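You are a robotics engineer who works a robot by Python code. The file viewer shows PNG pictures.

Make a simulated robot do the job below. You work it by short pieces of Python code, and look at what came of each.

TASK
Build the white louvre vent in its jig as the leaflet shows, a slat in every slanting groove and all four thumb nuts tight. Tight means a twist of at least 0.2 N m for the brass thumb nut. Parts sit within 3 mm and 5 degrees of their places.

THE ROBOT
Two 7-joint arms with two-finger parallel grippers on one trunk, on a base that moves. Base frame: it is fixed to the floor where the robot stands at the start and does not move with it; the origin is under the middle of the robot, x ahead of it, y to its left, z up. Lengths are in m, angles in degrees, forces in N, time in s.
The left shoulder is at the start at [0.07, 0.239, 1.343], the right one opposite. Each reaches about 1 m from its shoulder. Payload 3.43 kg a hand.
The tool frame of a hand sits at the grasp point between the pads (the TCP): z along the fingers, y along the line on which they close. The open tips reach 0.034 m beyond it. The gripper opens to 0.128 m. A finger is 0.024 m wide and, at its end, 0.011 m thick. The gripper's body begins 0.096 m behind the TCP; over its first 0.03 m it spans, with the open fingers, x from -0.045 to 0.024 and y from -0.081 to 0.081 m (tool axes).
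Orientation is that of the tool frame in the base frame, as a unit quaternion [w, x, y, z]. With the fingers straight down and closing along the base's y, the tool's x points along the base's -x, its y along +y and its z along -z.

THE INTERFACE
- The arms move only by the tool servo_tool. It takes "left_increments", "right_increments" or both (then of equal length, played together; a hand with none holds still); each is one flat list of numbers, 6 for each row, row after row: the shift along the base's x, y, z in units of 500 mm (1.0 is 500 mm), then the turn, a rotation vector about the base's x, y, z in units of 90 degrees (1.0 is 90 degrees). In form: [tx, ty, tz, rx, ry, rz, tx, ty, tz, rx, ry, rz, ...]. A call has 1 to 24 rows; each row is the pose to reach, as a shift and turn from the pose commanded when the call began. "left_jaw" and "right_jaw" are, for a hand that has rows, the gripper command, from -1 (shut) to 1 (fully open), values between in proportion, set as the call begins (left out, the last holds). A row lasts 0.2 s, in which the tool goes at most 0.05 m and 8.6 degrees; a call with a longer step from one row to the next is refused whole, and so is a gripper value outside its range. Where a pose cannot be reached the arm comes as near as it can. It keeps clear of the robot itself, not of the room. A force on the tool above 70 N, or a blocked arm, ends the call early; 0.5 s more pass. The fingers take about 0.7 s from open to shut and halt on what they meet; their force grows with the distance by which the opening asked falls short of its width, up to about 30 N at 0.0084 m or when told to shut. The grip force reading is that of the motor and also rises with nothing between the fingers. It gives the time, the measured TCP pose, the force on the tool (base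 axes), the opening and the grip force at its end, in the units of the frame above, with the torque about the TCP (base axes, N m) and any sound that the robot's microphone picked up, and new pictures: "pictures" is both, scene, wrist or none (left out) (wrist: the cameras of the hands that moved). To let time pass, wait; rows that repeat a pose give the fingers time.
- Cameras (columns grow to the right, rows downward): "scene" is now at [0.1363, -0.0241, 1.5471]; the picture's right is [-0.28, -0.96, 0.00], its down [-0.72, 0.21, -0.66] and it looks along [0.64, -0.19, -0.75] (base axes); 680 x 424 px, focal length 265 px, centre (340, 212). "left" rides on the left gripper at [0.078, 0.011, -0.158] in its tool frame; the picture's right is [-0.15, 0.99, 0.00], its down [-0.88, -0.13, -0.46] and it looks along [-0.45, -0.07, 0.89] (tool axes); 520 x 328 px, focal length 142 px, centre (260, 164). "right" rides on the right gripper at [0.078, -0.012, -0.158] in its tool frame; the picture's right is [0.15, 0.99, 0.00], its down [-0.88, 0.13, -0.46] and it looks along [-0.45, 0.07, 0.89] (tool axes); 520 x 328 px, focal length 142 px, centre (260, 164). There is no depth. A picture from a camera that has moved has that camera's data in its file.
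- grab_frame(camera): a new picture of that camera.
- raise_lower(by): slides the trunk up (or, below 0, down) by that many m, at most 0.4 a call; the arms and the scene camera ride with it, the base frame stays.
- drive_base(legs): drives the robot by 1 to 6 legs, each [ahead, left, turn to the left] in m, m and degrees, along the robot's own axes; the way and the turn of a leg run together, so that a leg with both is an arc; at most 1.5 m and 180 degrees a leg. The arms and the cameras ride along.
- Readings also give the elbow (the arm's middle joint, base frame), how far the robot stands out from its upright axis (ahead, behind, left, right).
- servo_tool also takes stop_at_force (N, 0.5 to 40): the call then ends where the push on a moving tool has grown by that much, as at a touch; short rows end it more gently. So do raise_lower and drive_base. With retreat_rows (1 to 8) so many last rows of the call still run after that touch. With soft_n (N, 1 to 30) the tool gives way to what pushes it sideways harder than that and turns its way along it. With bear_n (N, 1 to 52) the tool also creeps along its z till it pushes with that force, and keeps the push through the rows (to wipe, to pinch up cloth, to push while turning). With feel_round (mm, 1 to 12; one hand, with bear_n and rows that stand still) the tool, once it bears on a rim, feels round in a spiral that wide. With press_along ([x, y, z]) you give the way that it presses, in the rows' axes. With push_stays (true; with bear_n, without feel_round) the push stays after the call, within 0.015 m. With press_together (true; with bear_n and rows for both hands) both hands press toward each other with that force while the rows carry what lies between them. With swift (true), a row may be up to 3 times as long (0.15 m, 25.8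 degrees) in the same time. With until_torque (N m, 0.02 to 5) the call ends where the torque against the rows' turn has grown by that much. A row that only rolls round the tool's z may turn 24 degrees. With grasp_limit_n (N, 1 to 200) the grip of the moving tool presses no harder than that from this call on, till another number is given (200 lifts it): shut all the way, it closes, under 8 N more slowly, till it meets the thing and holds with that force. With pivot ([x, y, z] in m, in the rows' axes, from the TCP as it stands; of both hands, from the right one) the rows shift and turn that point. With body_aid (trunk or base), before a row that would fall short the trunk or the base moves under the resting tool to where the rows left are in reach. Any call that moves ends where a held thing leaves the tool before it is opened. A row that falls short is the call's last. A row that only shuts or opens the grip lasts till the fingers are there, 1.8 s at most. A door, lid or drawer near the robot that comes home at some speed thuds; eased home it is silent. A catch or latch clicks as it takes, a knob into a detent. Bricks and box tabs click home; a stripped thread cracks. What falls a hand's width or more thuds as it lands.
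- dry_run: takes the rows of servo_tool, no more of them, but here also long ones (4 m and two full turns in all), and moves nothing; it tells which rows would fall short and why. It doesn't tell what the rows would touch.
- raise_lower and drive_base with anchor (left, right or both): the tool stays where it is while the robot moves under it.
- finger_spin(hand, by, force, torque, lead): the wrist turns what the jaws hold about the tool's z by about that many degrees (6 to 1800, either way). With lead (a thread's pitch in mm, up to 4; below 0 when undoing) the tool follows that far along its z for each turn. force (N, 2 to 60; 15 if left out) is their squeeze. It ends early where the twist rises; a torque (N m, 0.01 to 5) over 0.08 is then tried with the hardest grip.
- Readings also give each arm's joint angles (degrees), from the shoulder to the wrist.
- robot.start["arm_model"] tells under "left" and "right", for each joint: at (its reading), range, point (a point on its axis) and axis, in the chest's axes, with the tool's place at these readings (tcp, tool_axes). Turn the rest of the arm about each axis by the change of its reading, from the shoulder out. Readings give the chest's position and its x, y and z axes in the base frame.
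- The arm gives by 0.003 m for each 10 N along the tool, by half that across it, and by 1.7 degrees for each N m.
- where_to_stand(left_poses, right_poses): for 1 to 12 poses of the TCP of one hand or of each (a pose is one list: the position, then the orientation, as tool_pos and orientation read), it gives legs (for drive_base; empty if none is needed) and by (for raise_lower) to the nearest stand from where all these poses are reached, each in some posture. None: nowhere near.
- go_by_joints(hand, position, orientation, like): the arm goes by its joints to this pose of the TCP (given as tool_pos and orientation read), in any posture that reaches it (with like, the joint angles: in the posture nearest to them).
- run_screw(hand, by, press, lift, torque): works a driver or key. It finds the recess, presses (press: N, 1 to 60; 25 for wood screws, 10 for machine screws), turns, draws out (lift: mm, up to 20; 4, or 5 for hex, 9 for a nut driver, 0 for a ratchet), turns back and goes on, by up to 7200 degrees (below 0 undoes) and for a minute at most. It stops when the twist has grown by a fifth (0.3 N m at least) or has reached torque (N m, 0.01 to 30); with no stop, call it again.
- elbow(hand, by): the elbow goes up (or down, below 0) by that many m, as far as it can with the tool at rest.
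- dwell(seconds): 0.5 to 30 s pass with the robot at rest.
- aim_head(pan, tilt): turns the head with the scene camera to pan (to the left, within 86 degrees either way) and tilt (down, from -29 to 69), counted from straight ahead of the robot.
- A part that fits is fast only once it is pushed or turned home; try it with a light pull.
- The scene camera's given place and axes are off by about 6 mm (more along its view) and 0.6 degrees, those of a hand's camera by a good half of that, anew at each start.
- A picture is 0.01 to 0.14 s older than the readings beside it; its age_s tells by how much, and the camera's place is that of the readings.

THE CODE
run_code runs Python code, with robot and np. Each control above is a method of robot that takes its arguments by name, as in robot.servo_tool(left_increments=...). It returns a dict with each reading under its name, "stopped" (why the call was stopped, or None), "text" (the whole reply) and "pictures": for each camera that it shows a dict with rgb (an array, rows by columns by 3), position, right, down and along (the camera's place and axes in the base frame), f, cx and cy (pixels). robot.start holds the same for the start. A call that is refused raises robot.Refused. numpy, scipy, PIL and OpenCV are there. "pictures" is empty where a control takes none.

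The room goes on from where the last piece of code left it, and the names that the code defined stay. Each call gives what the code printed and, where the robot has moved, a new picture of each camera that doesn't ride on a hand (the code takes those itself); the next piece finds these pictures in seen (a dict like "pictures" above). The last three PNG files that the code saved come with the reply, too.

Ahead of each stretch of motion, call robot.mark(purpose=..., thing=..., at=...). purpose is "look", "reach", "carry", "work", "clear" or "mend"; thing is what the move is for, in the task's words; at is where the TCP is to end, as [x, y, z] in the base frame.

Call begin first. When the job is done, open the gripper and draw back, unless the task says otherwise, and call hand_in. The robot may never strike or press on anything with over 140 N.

Request:
begin()

```text
The code runs in /workdir/runs/start0.
clock: 0.0
left_tool_pos: [0.6305, 0.3502, 1.149]
left_orientation: [-0.001, 0.0, 1.0, 0.0]
left_contact_force: [0.7, -0.7, -0.4]
left_moment: [0.02, -0.02, 0.01]
left_finger_gap: 0.1278
left_grasp_force: 0.1
left_joint angles: [115.6, -23.8, 122.7, 95.2, 67.2, 67.9, 119.8]
left_elbow: [0.4427, 0.0944, 1.4978]
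right_tool_pos: [0.5061, -0.1273, 1.0808]
right_orientation: [-0.001, 0.0, 1.0, 0.0]
right_contact_force: [0.7, -1.0, -0.5]
right_moment: [0.01, -0.01, 0.0]
right_finger_gap: 0.1282
right_grasp_force: 0.1
right_joint angles: [91.1, 34.9, -95.5, 120.0, -91.8, 85.4, -94.9]
right_elbow: [0.4375, -0.4603, 1.347]
trunk travel left (down, up): [-0.824, 0.116]
robot x, y, heading: [0.0018, -0.0018, -0.2]
stands out: [0.686, 0.299, 0.432, 0.529]
chest position: [0.0052, -0.0019, 1.3441]
chest axes: [[1.0, 0.0, -0.0045], [0.0, 1.0, 0.0006], [0.0045, -0.0006, 1.0]]
head pan, tilt: [-16.2, 48.1]
at 0 s; pictures: scene
```

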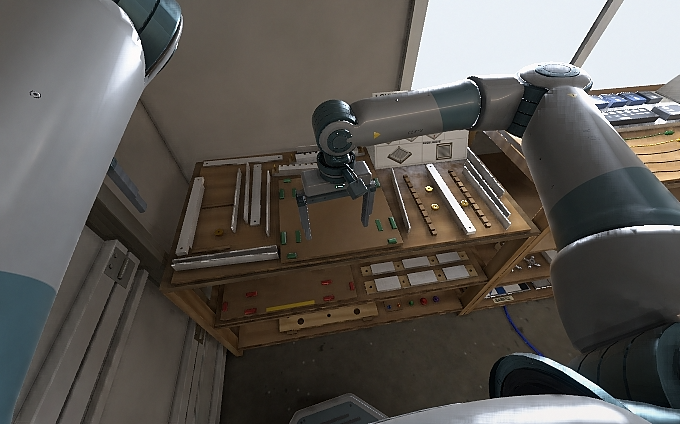

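```python
from PIL import Image
import cv2, json
print(robot.start.keys())
print(robot.start['arm_model'])
def save(p,name,scale=2,crop=None):
    a=p['rgb'] if isinstance(p,dict) else p
    im=Image.fromarray(np.asarray(a).astype(np.uint8))
    if crop: im=im.crop(crop)
    im=im.resize((int(im.width*scale),int(im.height*scale)),Image.LANCZOS)
    im.save(name)
S0=robot.grab_frame(camera='scene')['pictures']['scene']
L0=robot.grab_frame(camera='left')['pictures']['left']
R0=robot.grab_frame(camera='right')['pictures']['right']
for p in (S0,L0,R0): print({k:v for k,v in p.items() if k!='rgb'})
save(S0,'s.png',4,(150,80,550,350))
save(L0,'l.png',3); save(R0,'r.png',3)
```

```text
dict_keys(['stopped', 'text', 'clock', 'left_tool_pos', 'left_orientation', 'left_contact_force', 'left_moment', 'left_finger_gap', 'left_grasp_force', 'left_joint angles', 'left_elbow', 'right_tool_pos', 'right_orientation', 'right_contact_force', 'right_moment', 'right_finger_gap', 'right_grasp_force', 'right_joint angles', 'right_elbow', 'trunk travel left (down, up)', 'robot x, y, heading', 'stands out', 'chest position', 'chest axes', 'head pan, tilt', 'pictures', 'arm_model'])
{'left': {'at': [115.56, -23.75, 122.66, 95.21, 67.17, 67.88, 119.79], 'range': [[-66.0, 170.0], [-23.0, 147.0], [-147.0, 147.0], [2.0, 144.0], [-164.0, 164.0], [-115.0, 115.0], [-172.0, 172.0]], 'point': [[0.0639, 0.1641, 0.0006], [0.0639, 0.2403, 0.0005], [0.1698, 0.1885, 0.0518], [0.4345, 0.093, 0.1604], [0.5128, 0.1688, 0.1321], [0.6189, 0.3527, 0.0466], [0.6193, 0.3527, -0.0084]], 'axis': [[0.0, -1.0, 0.0006], [-0.4356, 0.0006, 0.9002], [-0.8239, 0.4025, -0.3989], [-0.171, 0.4945, 0.8522], [-0.4633, -0.8037, 0.3734], [-0.8678, 0.4969, -0.0072], [-0.008, 0.0006, 1.0]], 'slides': [False, False, False, False, False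, False, False], 'tcp': [0.6207, 0.3526, -0.1893], 'tool_axes': [[-1.0, 0.0, -0.008], [0.0, 1.0, -0.0006], [0.008, -0.0006, -1.0]]}, 'right': {'at': [91.09, 34.92, -95.45, 120.01, -91.85, 85.35, -94.87], 'range': [[-66.0, 170.0], [-23.0, 147.0], [-147.0, 147.0], [2.0, 144.0], [-164.0, 164.0], [-115.0, 115.0], [-172.0, 172.0]], 'point': [[0.0639, -0.1624, 0.0008], [0.0639, -0.2386, 0.0008], [0.1693, -0.3122, 0.0033], [0.4338, -0.4572, 0.0066], [0.4755, -0.3531, -0.003], [0.495, -0.1258, -0.0215], [0.4954, -0.1258, -0.0765]], 'axis': [[0.0, -1.0, 0.0006], [0.0235, -0.0006, -0.9997], [0.8197, -0.5724, 0.0197], [0.031, 0.0786, 0.9964], [0.0853, 0.9931, -0.0809], [-0.9964, 0.0849, -0.0081], [0.0081, -0.0006, -1.0]], 'slides': [False, False, False, False, False, False, False], 'tcp': [0.4969, -0.1259, -0.2575], 'tool_axes': [[-1.0, -0.0001, -0.0081], [-0.0001, 1.0, -0.0006], [0.0081, -0.0006, -1.0]]}}
{'position': array([ 0.1363, -0.0241,  1.5471]), 'right': array([-2.790e-01, -9.603e-01,  7.000e-04]), 'down': array([-0.7181,  0.2082, -0.664 ]), 'along': array([ 0.6375, -0.1857, -0.7477]), 'f': 265.4, 'cx': 340.0, 'cy': 212.0, 'age_s': 0.022}
{'position': array([0.5536, 0.3625, 1.3054]), 'right': array([1.449e-01, 9.894e-01, 1.000e-04]), 'down': array([ 0.8812, -0.1291,  0.4547]), 'along': array([ 0.4499, -0.0658, -0.8907]), 'f': 141.7, 'cx': 260.0, 'cy': 164.0, 'age_s': 0.019}
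{'position': array([ 0.4292, -0.1374,  1.2381]), 'right': array([-1.463e-01,  9.892e-01,  7.000e-04]), 'down': array([0.8818, 0.1301, 0.4534]), 'along': array([ 0.4484,  0.0669, -0.8913]), 'f': 141.7, 'cx': 260.0, 'cy': 164.0, 'age_s': 0.044}
at 0 s; pictures: s.png, l.png, r.png
```

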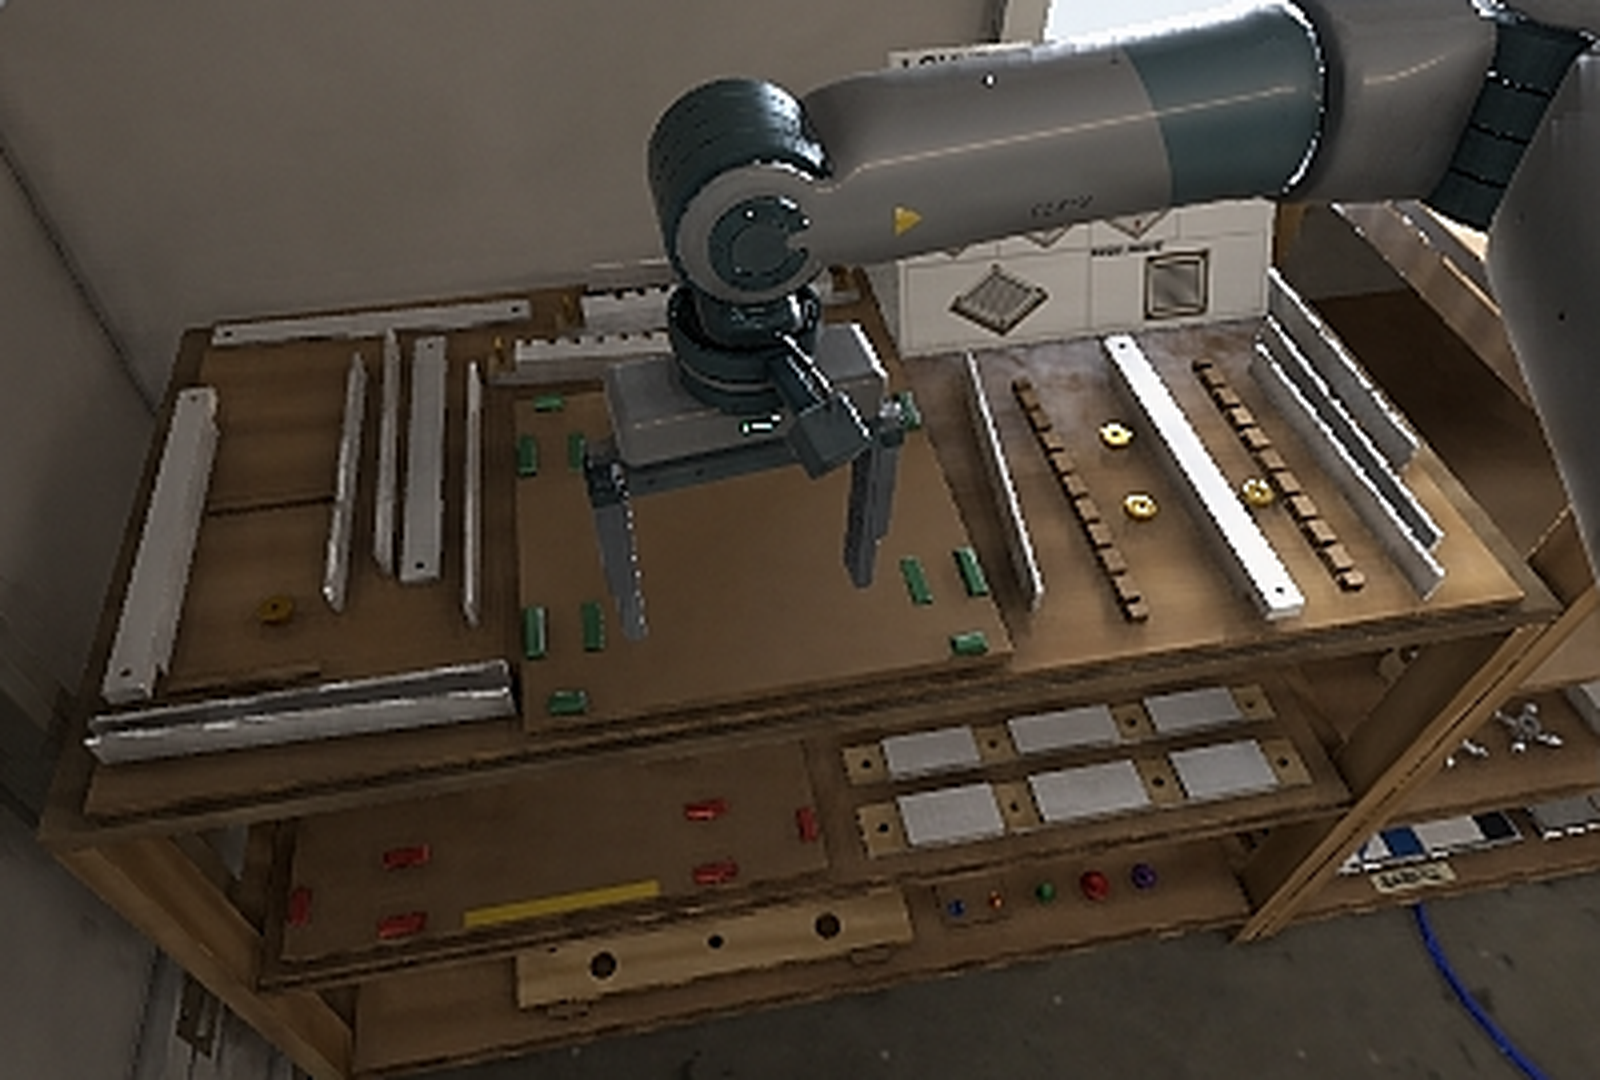

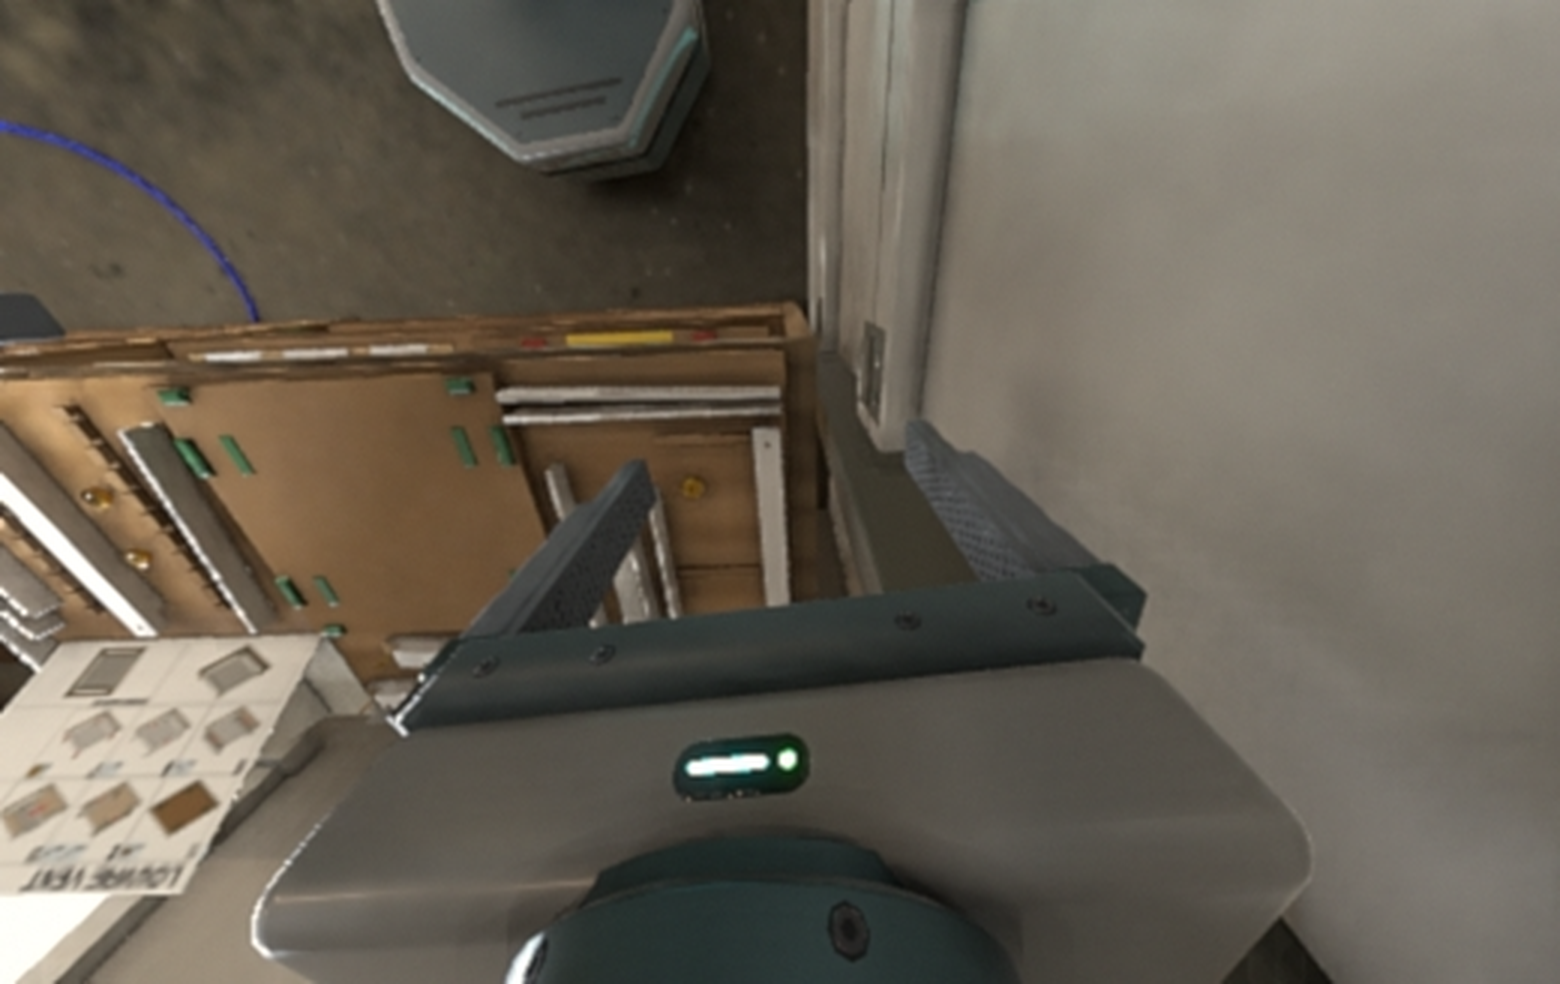

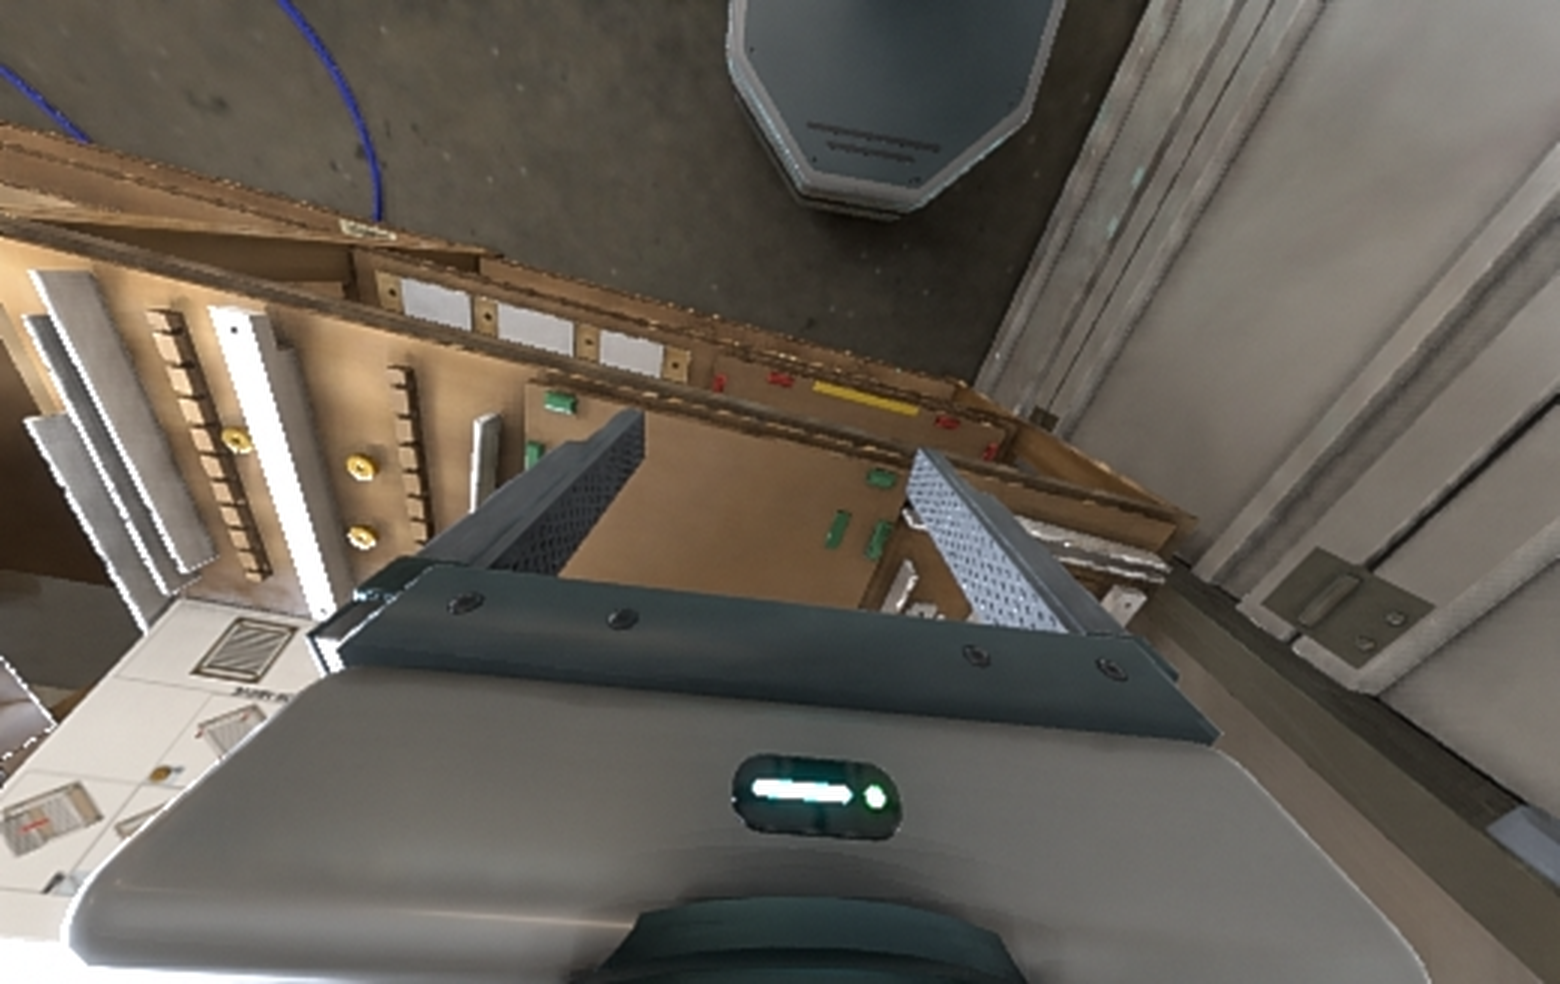

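```python
from scipy.spatial.transform import Rotation as Rot
def grab(cam,n=4):
    ps=[robot.grab_frame(camera=cam)['pictures'][cam] for _ in range(n)]
    p=dict(ps[-1]); p['rgb']=np.mean([q['rgb'].astype(float) for q in ps],0)
    return p
def ray(p,u,v):
    d=np.array(p['along'])+np.array(p['right'])*(u-p['cx'])/p['f']+np.array(p['down'])*(v-p['cy'])/p['f']
    return np.array(p['position']),d/np.linalg.norm(d)
def onz(p,u,v,z):
    o,d=ray(p,u,v); return o+d*(z-o[2])/d[2]
def proj(p,X):
    d=np.asarray(X)-p['position']; w=d@p['along']
    return np.stack([p['cx']+p['f']*(d@p['right'])/w,p['cy']+p['f']*(d@p['down'])/w],-1)
def tri(*obs):
    A=np.zeros((3,3));b=np.zeros(3)
    for p,u,v in obs:
        o,d=ray(p,u,v);M=np.eye(3)-np.outer(d,d);A+=M;b+=M@o
    X=np.linalg.solve(A,b)
    return X,[np.round(proj(p,X)-[u,v],1) for p,u,v in obs]
np.set_printoptions(precision=4,suppress=True,linewidth=150)
S0=grab('scene');L0=grab('left');R0=grab('right')
s=lambda u,v:(S0,150+u/4,80+v/4)
l=lambda u,v:(L0,u/3,v/3)
r=lambda u,v:(R0,u/3,v/3)
print('near right stop',tri(s(968,643),l(174,396),r(560,402)))
print('near left stop',tri(s(567,701),l(460,386),r(881,479)))
print('nut left',tri(s(275,608),l(692,487)))
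print('nut r near',tri(s(1140,507),l(95,497),r(360,466)))
print('nut r far',tri(s(1116,435),l(138,560),r(361,537)))
print('nut rr',tri(s(1257,492),r(236,440)))
print('leaflet final',tri(s(1177,285),l(105,672),r(250,650)))
print('leaflet 7',tri(s(998,298),l(235,670)))
print('leaflet TL',tri(s(889,52),l(182,893)))
print('leaflet BL',tri(s(900,356),l(322,637)))
print('leaflet BR',tri(s(1268,316),r(178,598)))
save(L0,'l.png',10,(0,205,130,305))
Image.open('l.png').rotate(180).save('l.png')
save(S0,'s.png',10,(360,85,490,185))
```

```text
near right stop (array([ 0.5736, -0.3315,  0.8302]), [array([0.6, 1.1]), array([-0.7, -0.3]), array([0.5, 1.7])])
near left stop (array([ 0.6084, -0.0041,  0.833 ]), [array([-0.1,  1.2]), array([-0.4, -0.6]), array([-0.5,  1.7])])
nut left (array([0.7731, 0.2182, 0.8295]), [array([-0.2,  0.6]), array([-0.2,  0.5])])
nut r near (array([ 0.678 , -0.5526,  0.8199]), [array([0.7, 0.9]), array([-0.9,  0.2]), array([1.1, 1.2])])
nut r far (array([ 0.7749, -0.5816,  0.8175]), [array([0.6, 0.6]), array([-0.4, -0.1]), array([0.8, 1. ])])
nut rr (array([ 0.652 , -0.6484,  0.841 ]), [array([-0.1,  0.4]), array([-0.4,  0.4])])
leaflet final (array([ 0.9382, -0.7317,  0.8547]), [array([-0.1,  0.5]), array([-0.1,  0.3]), array([-0.4,  0.2])])
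leaflet 7 (array([ 0.9625, -0.5295,  0.859 ]), [array([-0.,  1.]), array([-0.6,  1. ])])
leaflet TL (array([ 1.1008, -0.4373,  1.0745]), [array([0.1, 0.9]), array([-0.7,  1.3])])
leaflet BL (array([ 0.9482, -0.4162,  0.8199]), [array([-0. ,  0.5]), array([-0.2,  0.4])])
leaflet BR (array([ 0.8982, -0.8333,  0.8221]), [array([0.1, 0.2]), array([-0.1,  0.3])])
at 0 s; pictures: l.png, s.png
```

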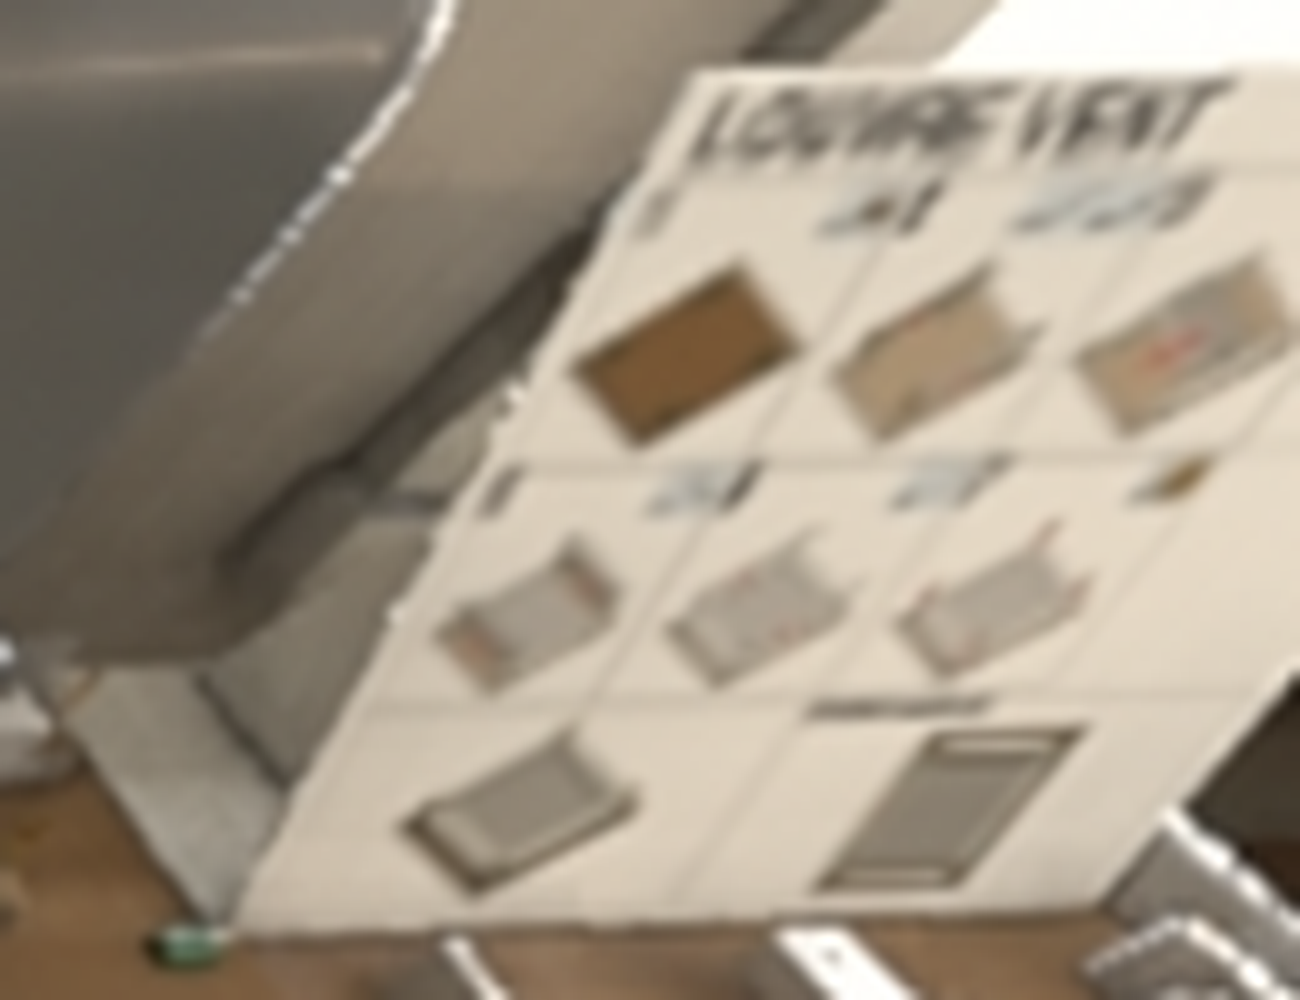

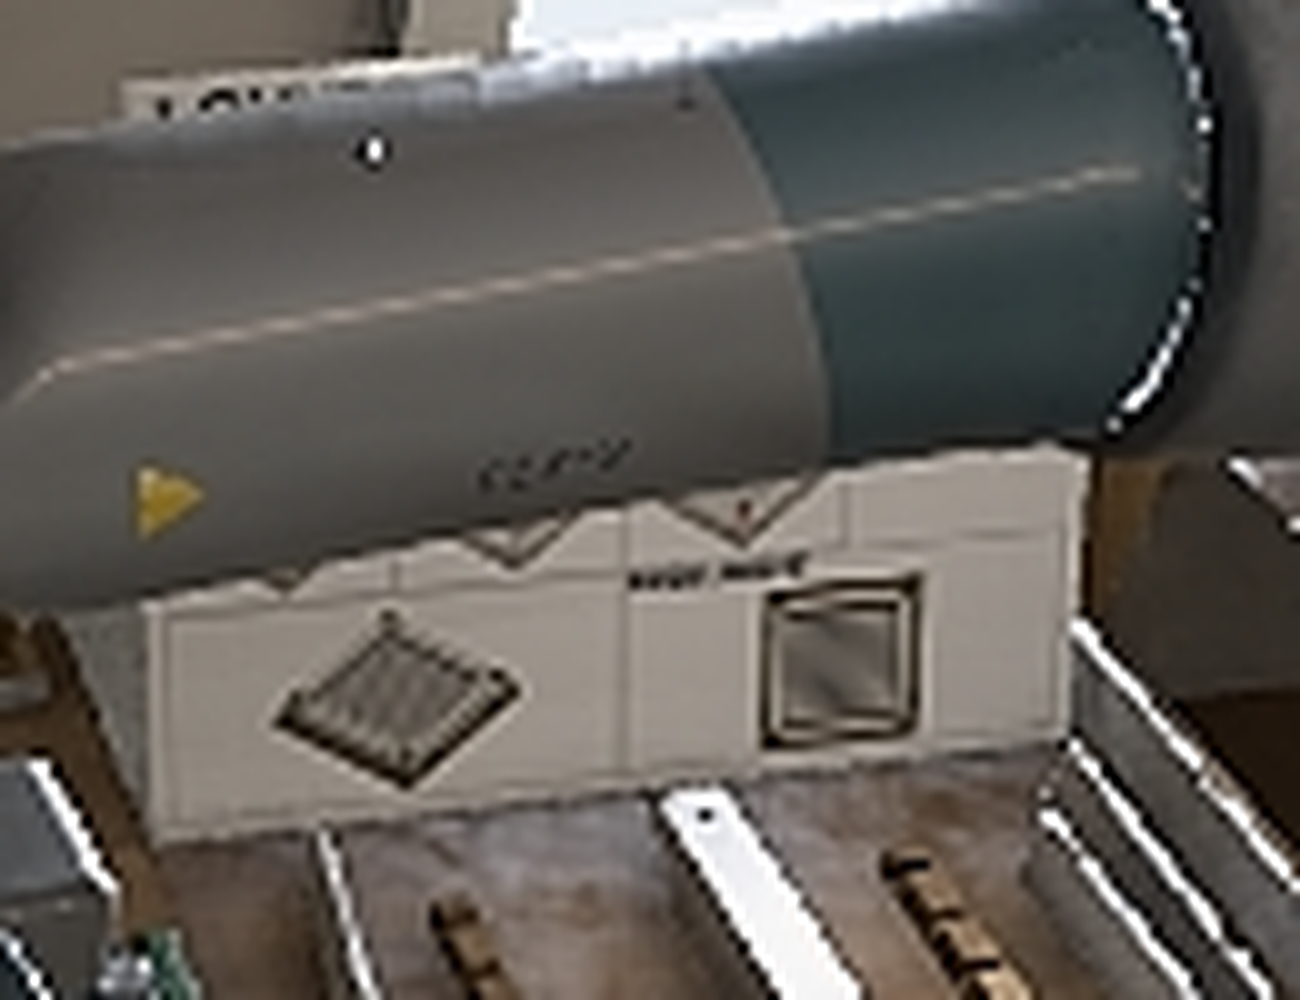

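```python
from PIL import ImageDraw
def ortho(p,z,xr,yr,res=0.001,name=None,grid=0.05,th=0.0,org=(0,0),gain=1.0):
    # up = +x(bench), left=+y(bench)
    xs=np.arange(xr[1],xr[0],-res); ys=np.arange(yr[1],yr[0],-res)
    X,Y=np.meshgrid(xs,ys,indexing='ij')
    c,s_=np.cos(th),np.sin(th)
    P=np.stack([org[0]+c*X-s_*Y,org[1]+s_*X+c*Y,np.full_like(X,z)],-1)
    uv=proj(p,P).astype(np.float32)
    im=cv2.remap(np.asarray(p['rgb'],np.float32),uv[...,0]-0.5,uv[...,1]-0.5,cv2.INTER_CUBIC)
    im=Image.fromarray(np.clip(im*gain,0,255).astype(np.uint8))
    if grid:
        d=ImageDraw.Draw(im)
        for x in np.arange(np.ceil(xr[0]/grid)*grid,xr[1],grid):
            v=(xr[1]-x)/res; d.text((2,v-5),'%.3f'%x,fill=(255,255,0))
            for y in np.arange(np.ceil(yr[0]/grid)*grid,yr[1],grid):
                u=(yr[1]-y)/res; d.line([u-3,v,u+3,v],fill=(0,255,255)); d.line([u,v-3,u,v+3],fill=(0,255,255))
        for y in np.arange(np.ceil(yr[0]/grid)*grid,yr[1],grid):
            d.text(((yr[1]-y)/res-14,2),'%.3f'%y,fill=(255,255,0))
    if name: im.save(name)
    return im
ortho(S0,0.82,(0.45,1.3),(-1.0,0.55),0.001,'o.png',0.1,gain=1.3)
print('bench NL',tri(s(45,835),l(815,340),r(1195,520)))
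print('hinge',tri((S0,115,265),l(872,372),r(1345,605)))
print('wall floor',onz(L0,808/3,20/3,0),onz(L0,808/3,290/3,0),onz(R0,1130/3,40/3,0),onz(R0,985/3,380/3,0))
print('base front',onz(L0,535/3,162/3,0.25),onz(R0,810/3,195/3,0.25),tri(l(528,160),r(805,195)))
save(S0,'s.png',2.3)
```

```text
bench NL (array([0.6207, 0.3905, 0.8026]), [array([-0.9,  1.6]), array([-0.6, -0.8]), array([-0.9,  1.8])])
hinge (array([0.6338, 0.4324, 0.9356]), [array([2.7, 2.3]), array([ 1. , -1.8]), array([0.9, 4. ])])
wall floor [0.0682 0.496  0.    ] [0.6016 0.4341 0.    ] [-0.1206  0.5327  0.    ] [0.6075 0.4871 0.    ]
base front [ 0.284  -0.0922  0.25  ] [ 0.2836 -0.0999  0.25  ] (array([ 0.2806, -0.1084,  0.2429]), [array([0.2, 0.7]), array([ 0.2, -0.7])])
at 0 s; pictures: o.png, s.png
```

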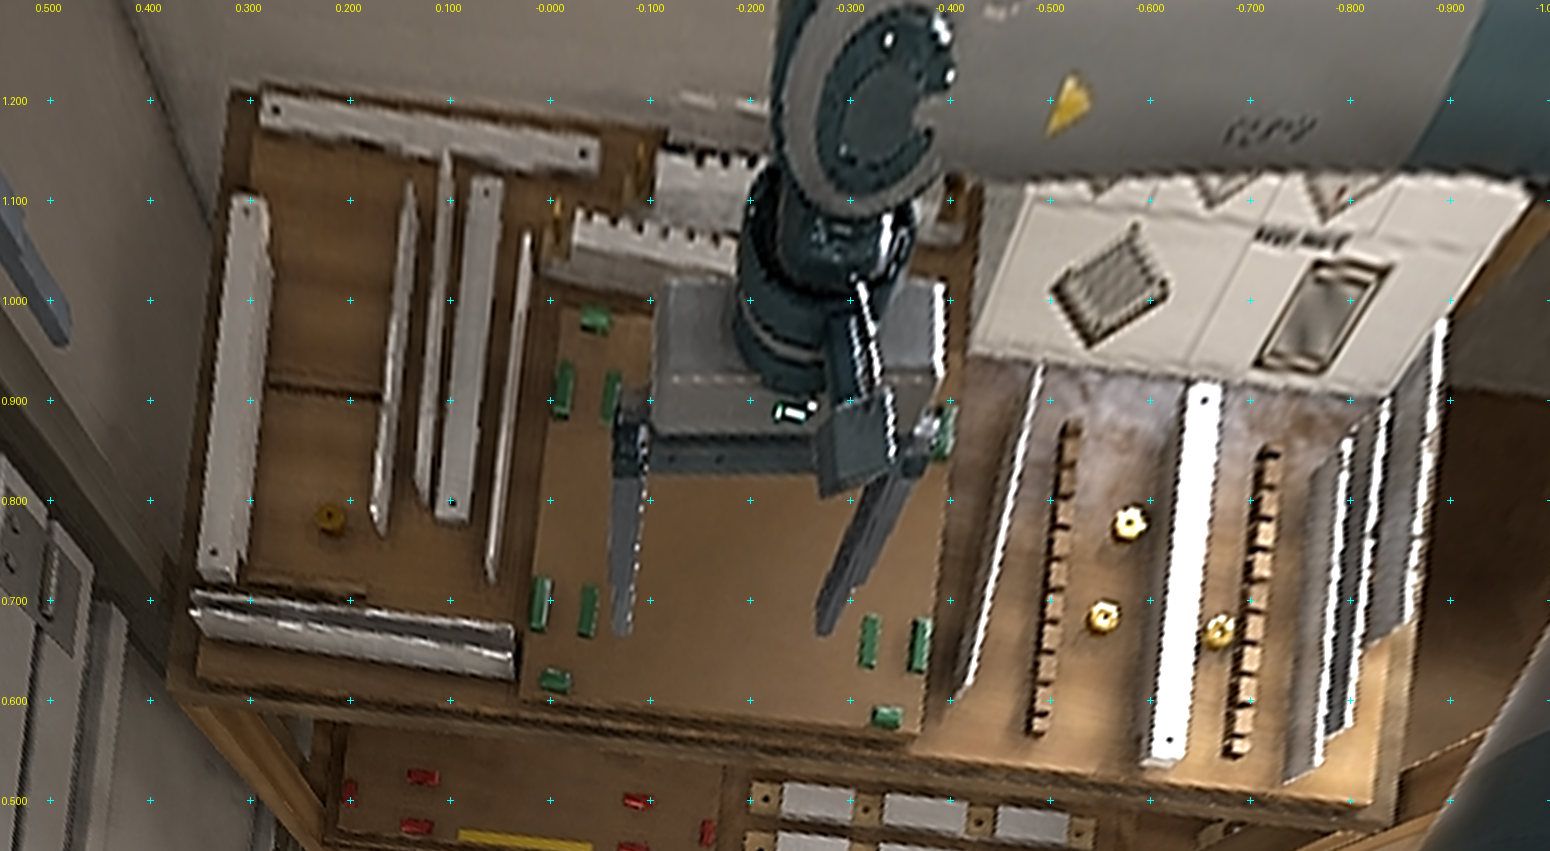

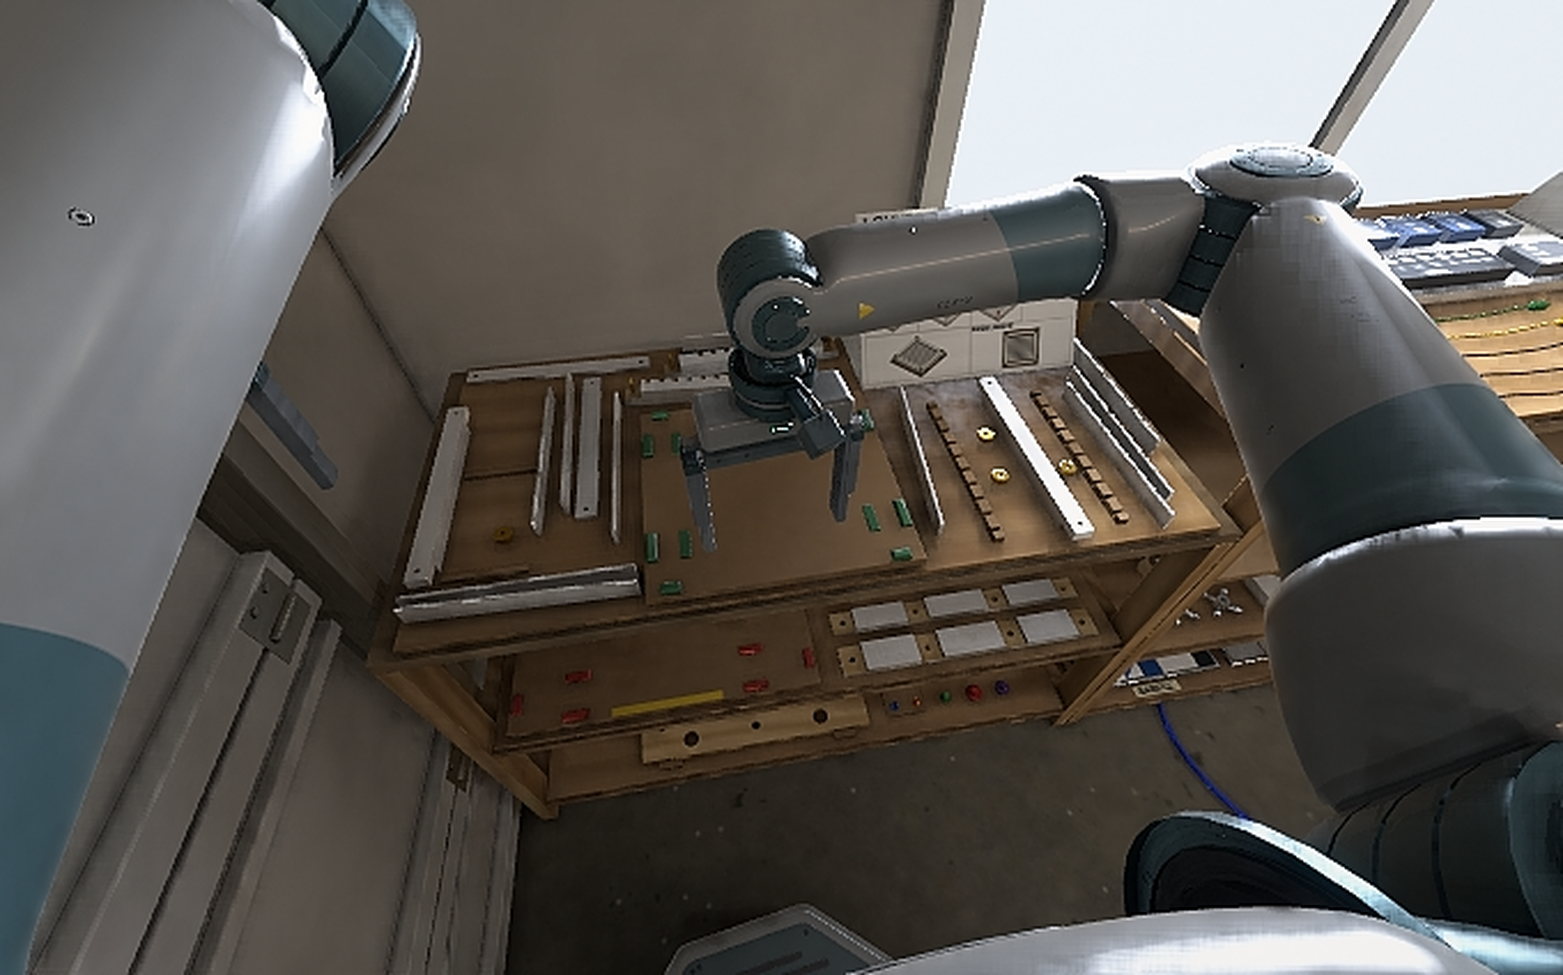

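```python
TH=np.radians(-6.5)
def Rz(a): 
    c,s_=np.cos(a),np.sin(a); return np.array([[c,-s_,0],[s_,c,0],[0,0,1]])
B=Rz(TH)   # bench->base
def b(X): return np.asarray(X)@B   # base->bench
def w(X): return np.asarray(X)@B.T
k=2.3
for nm,uv,z in [('legL',(553,818),0),('legR',(1060,722),0),('topNL',(368,662),0.81),('topNR',(1238,538),0.81),('topFL',(452,373),0.81),('topFR',(1075,345),0.81)]:
    print(nm,b(onz(S0,uv[0]/k,uv[1]/k,z)))
print('legR tri',b(tri((S0,1060/k,722/k),r(500,255))[0]))
print('hinge',b(tri((S0,115,265),l(872,372),r(1345,605))[0]))
for uv in [(808,20),(808,290)]: print('wallfloor',b(onz(L0,uv[0]/3,uv[1]/3,0)))
for uv in [(1130,40),(985,380)]: print('wallfloor',b(onz(R0,uv[0]/3,uv[1]/3,0)))
# corner line of room in scene
for uv in [(330,240),(430,415)]:
    o,d=ray(S0,uv[0]/k,uv[1]/k); o=b(o);d=b(d)
    print('corner at v=.52',o+d*(0.52-o[1])/d[1], 'v=.56',o+d*(0.56-o[1])/d[1])
for uv in [(730,0),(726,45),(735,90),(795,190),(812,203),(885,212),(905,208),(1030,115),(1050,70),(1062,0)]:
    print('base',onz(R0,uv[0]/3,uv[1]/3,0.24))
AM=robot.start['arm_model']
def fk(hand,q,full=False):
    m=AM[hand]; R=np.eye(3); t=np.zeros(3); pts=[];axs=[]
    for i in range(7):
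        p=np.array(m['point'][i]);a=np.array(m['axis'][i]);a=a/np.linalg.norm(a)
        pts.append(R@p+t);axs.append(R@a)
        Ri=Rot.from_rotvec(a*np.radians(q[i]-m['at'][i])).as_matrix()
        t=t+R@(p-Ri@p);R=R@Ri
    P=R@np.array(m['tcp'])+t; A=R@np.array(m['tool_axes']).T
    return (P,A,np.array(pts),np.array(axs)) if full else (P,A)
print(fk('right',[0,0,0,0,0,0,0],True))
print(fk('left',[0,0,0,0,0,0,0],True))
def quat(Rm):
    q=Rot.from_matrix(Rm).as_quat(); return [float(q[3]),float(q[0]),float(q[1]),float(q[2])]
def mat(q): return Rot.from_quat([q[1],q[2],q[3],q[0]]).as_matrix()
DOWN=np.diag([-1.,1,-1])
def down(yaw_deg): return Rz(TH+np.radians(yaw_deg))@DOWN
for nm,P,yw in [('stile2',[1.11,-0.13,0.86],90),('strip',[1.135,0.25,0.85],90),('stile1',[1.03,-0.04,0.86],90)]:
    for h in ('left','right'):
        for y2 in (yw,-yw):
            rr=robot.where_to_stand(**{h+'_poses':[list(map(float,w(P)))+quat(down(y2))]})
            print(nm,h,y2,rr['text'][:200].replace('\n',' | '))
```

```text
legL [0.5834 0.4461 0.    ]
legR [ 0.5929 -0.8004  0.    ]
topNL [0.5768 0.4568 0.81  ]
topNR [ 0.568 -0.779  0.81 ]
topFL [1.1832 0.4608 0.81  ]
topFR [ 1.0663 -0.7737  0.81  ]
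legR tri [ 0.5764 -0.7687  0.0472]
hinge [0.5808 0.5013 0.9356]
wallfloor [0.0116 0.5005 0.    ]
wallfloor [0.5486 0.4994 0.    ]
wallfloor [-0.1802  0.5156  0.    ]
wallfloor [0.5485 0.5527 0.    ]
corner at v=.52 [1.1438 0.52   1.1004] v=.56 [1.2199 0.56   1.0666]
corner at v=.52 [1.1436 0.52   0.7454] v=.56 [1.2197 0.56   0.6848]
base [ 0.0381 -0.2784  0.24  ]
base [ 0.0934 -0.2801  0.24  ]
base [ 0.1495 -0.259   0.24  ]
base [ 0.2785 -0.1297  0.24  ]
base [ 0.2943 -0.0934  0.24  ]
base [0.2878 0.0518 0.24  ]
base [0.2756 0.089  0.24  ]
base [0.1052 0.2742 0.24  ]
base [0.0422 0.2839 0.24  ]
base [-0.0427  0.2663  0.24  ]
(array([ 0.0684, -0.2393, -1.0002]), array([[-1.    , -0.0002,  0.0046],
       [-0.0002,  1.    , -0.0006],
       [-0.0046, -0.0006, -1.    ]]), array([[ 0.0639, -0.1624,  0.0008],
       [ 0.0639, -0.2386,  0.0008],
       [ 0.0644, -0.2387, -0.1277],
       [ 0.0984, -0.2389, -0.4275],
       [ 0.0663, -0.2389, -0.5353],
       [ 0.0673, -0.2391, -0.7642],
       [ 0.0675, -0.2392, -0.8192]]), array([[ 0.    , -1.    ,  0.0006],
       [-1.    , -0.    , -0.0045],
       [ 0.0046, -0.0006, -1.    ],
       [ 0.0001, -1.    ,  0.0005],
       [ 0.0045, -0.0006, -1.    ],
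       [ 0.0001, -1.    ,  0.0007],
       [ 0.0046, -0.0006, -1.    ]]))
(array([ 0.0684,  0.2397, -1.0004]), array([[-1.    , -0.0002,  0.0044],
       [-0.0002,  1.    , -0.0005],
       [-0.0044, -0.0005, -1.    ]]), array([[ 0.0639,  0.1641,  0.0006],
       [ 0.0639,  0.2403,  0.0006],
       [ 0.0645,  0.2402, -0.128 ],
       [ 0.0985,  0.2399, -0.4277],
       [ 0.0663,  0.2399, -0.5356],
       [ 0.0674,  0.2398, -0.7645],
       [ 0.0676,  0.2398, -0.8195]]), array([[ 0.    , -1.    ,  0.0006],
       [ 1.    ,  0.0001,  0.0046],
       [-0.0045,  0.0006,  1.    ],
       [ 0.0001, -1.    ,  0.0006],
       [-0.0045,  0.0006,  1.    ],
       [ 0.0001, -1.    ,  0.0006],
       [-0.0044,  0.0005,  1.    ]]))
stile2 left 90 legs: [[0.225, -0.225, 0.0], [0.0, 0.0, -60.0]] | by: -0.2
stile2 left -90 legs: [[0.225, -0.225, 0.0], [0.0, 0.0, -60.0]] | by: -0.2
stile2 right 90 legs: [[0.225, -0.15, 0.0], [0.0, 0.0, 60.0]] | by: -0.2
stile2 right -90 legs: [[0.225, -0.15, 0.0], [0.0, 0.0, 60.0]] | by: -0.2
strip left 90 legs: [[0.225, 0.075, 0.0], [0.0, 0.0, -60.0]] | by: -0.2
strip left -90 legs: [[0.225, 0.075, 0.0], [0.0, 0.0, -60.0]] | by: -0.2
strip right 90 legs: [[0.225, 0.15, 0.0], [0.0, 0.0, 60.0]] | by: -0.2
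strip right -90 legs: [[0.225, 0.15, 0.0], [0.0, 0.0, 60.0]] | by: -0.2
stile1 left 90 legs: [[0.225, -0.15, 0.0], [0.0, 0.0, -60.0]] | by: 0.0
stile1 left -90 legs: [[0.225, -0.15, 0.0], [0.0, 0.0, -60.0]] | by: 0.0
stile1 right 90 legs: [[0.225, 0.0, 0.0], [0.0, 0.0, 30.0]] | by: -0.2
stile1 right -90 legs: [[0.225, 0.0, 0.0], [0.0, 0.0, 30.0]] | by: -0.2
at 0 s; pictures: scene
```

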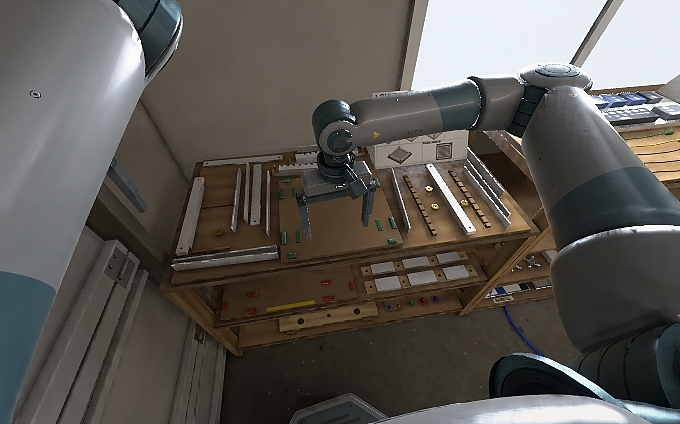

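```python
ST={}
def upd(r):
    global ST
    ST.update({k:v for k,v in r.items() if k not in('pictures','text')}); return r
upd(robot.start)
def pose(h): return np.array(ST[h+'_tool_pos']),mat(ST[h+'_orientation'])
def yawof(Rm):
    M=B.T@Rm@DOWN.T
    return Rot.from_matrix(M).as_euler('zyx',degrees=True)
def show(h=None):
    for hh in ([h] if h else ['left','right']):
        P,Rm=pose(hh)
        print(hh,'uvz',b(P),'ypr',np.round(yawof(Rm),2),'F',np.round(b(ST[hh+'_contact_force']),1),'M',np.round(b(ST[hh+'_moment']),2),'gap',ST[hh+'_finger_gap'],'gf',ST[hh+'_grasp_force'],'q',ST[hh+'_joint angles'],'elb',np.round(b(ST[hh+'_elbow']),2),'stop',ST.get('stopped'))
def base_uv():
    x,y,hd=ST['robot x, y, heading']; p=b([x,y,0]); return p[0],p[1],hd-np.degrees(TH)
def leg_to(u,v,hd):
    x,y,h0=ST['robot x, y, heading']; T=w([u,v,0]); turn=hd+np.degrees(TH)-h0
    d=Rz(-np.radians(h0+turn/2))@(T-[x,y,0]); a=np.radians(turn)/2
    k=1 if abs(a)<1e-6 else a/np.sin(a)
    return [float(d[0]*k),float(d[1]*k),float(turn)]
def mark(p,t,at): robot.mark(purpose=p,thing=t,at=[float(x) for x in w(at)])
mark('look','leaflet',[0.75,-0.25,0.96])
lg=leg_to(0.24,-0.12,0); print(lg)
r_=upd(robot.drive_base(legs=[lg])); print(r_['text']); print(base_uv())
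if not r_['stopped']:
    r_=upd(robot.raise_lower(by=-0.12)); show()
```

```text
[0.23125773527020813, -0.13138116882422185, -6.3]
clock: 4.1
left_tool_pos: [0.8903, 0.133, 1.1483]
left_orientation: [0.0, 0.056, 0.998, 0.001]
left_contact_force: [0.0, 0.2, 1.0]
left_moment: [-0.03, 0.02, 0.03]
left_finger_gap: 0.1278
left_grasp_force: 0.1
left_joint angles: [125.3, -15.7, 140.1, 95.2, 51.9, 54.8, 128.6]
left_elbow: [0.6683, -0.0501, 1.5652]
right_tool_pos: [0.7142, -0.328, 1.0806]
right_orientation: [-0.001, 0.056, 0.998, 0.001]
right_contact_force: [-0.3, -0.1, -0.4]
right_moment: [0.03, 0.0, 0.02]
right_finger_gap: 0.1282
right_grasp_force: 0.0
right_joint angles: [91.1, 35.0, -95.4, 120.0, -91.8, 85.4, -94.9]
right_elbow: [0.6108, -0.6505, 1.3493]
trunk travel left (down, up): [-0.823, 0.117]
robot x, y, heading: [0.2277, -0.146, -6.6]
stands out: [0.69, 0.299, 0.432, 0.529]
chest position: [0.2327, -0.1473, 1.3433]
chest axes: [[0.9937, -0.1117, -0.004], [0.1117, 0.9937, 0.0003], [0.0039, -0.0007, 1.0]]
head pan, tilt: [-16.2, 48.1]
(np.float64(0.24276398074767336), np.float64(-0.1192851191538294), np.float64(-0.09999999999999964))
left uvz [0.8717 0.2326 1.0278] ypr [0.08 0.01 0.11] F [-0.5  0.6  0.2] M [-0.01 -0.02  0.01] gap 0.1278 gf 0.0 q [125.2, -15.8, 140.1, 95.2, 52.0, 54.8, 128.6] elb [0.67 0.02 1.44] stop None
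right uvz [ 0.749  -0.2459  0.962 ] ypr [0.08 0.12 0.11] F [ 0.3 -0.7  0.1] M [-0.02 -0.02  0.03] gap 0.1282 gf 0.0 q [91.0, 35.0, -95.3, 119.9, -91.8, 85.4, -95.0] elb [ 0.68 -0.58  1.23] stop None
at 6 s; pictures: scene
```

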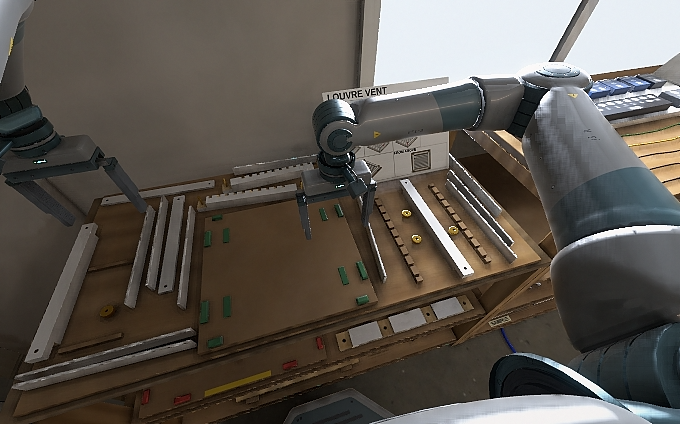

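```python
S1=grab('scene');L1=grab('left');R1=grab('right')
save(S1,'s.png',5,(0,140,340,400))
save(L1,'l.png',3,(0,0,520,300)); save(R1,'r.png',3,(0,0,520,300))
```

```text
at 6 s; pictures: s.png, l.png, r.png
```

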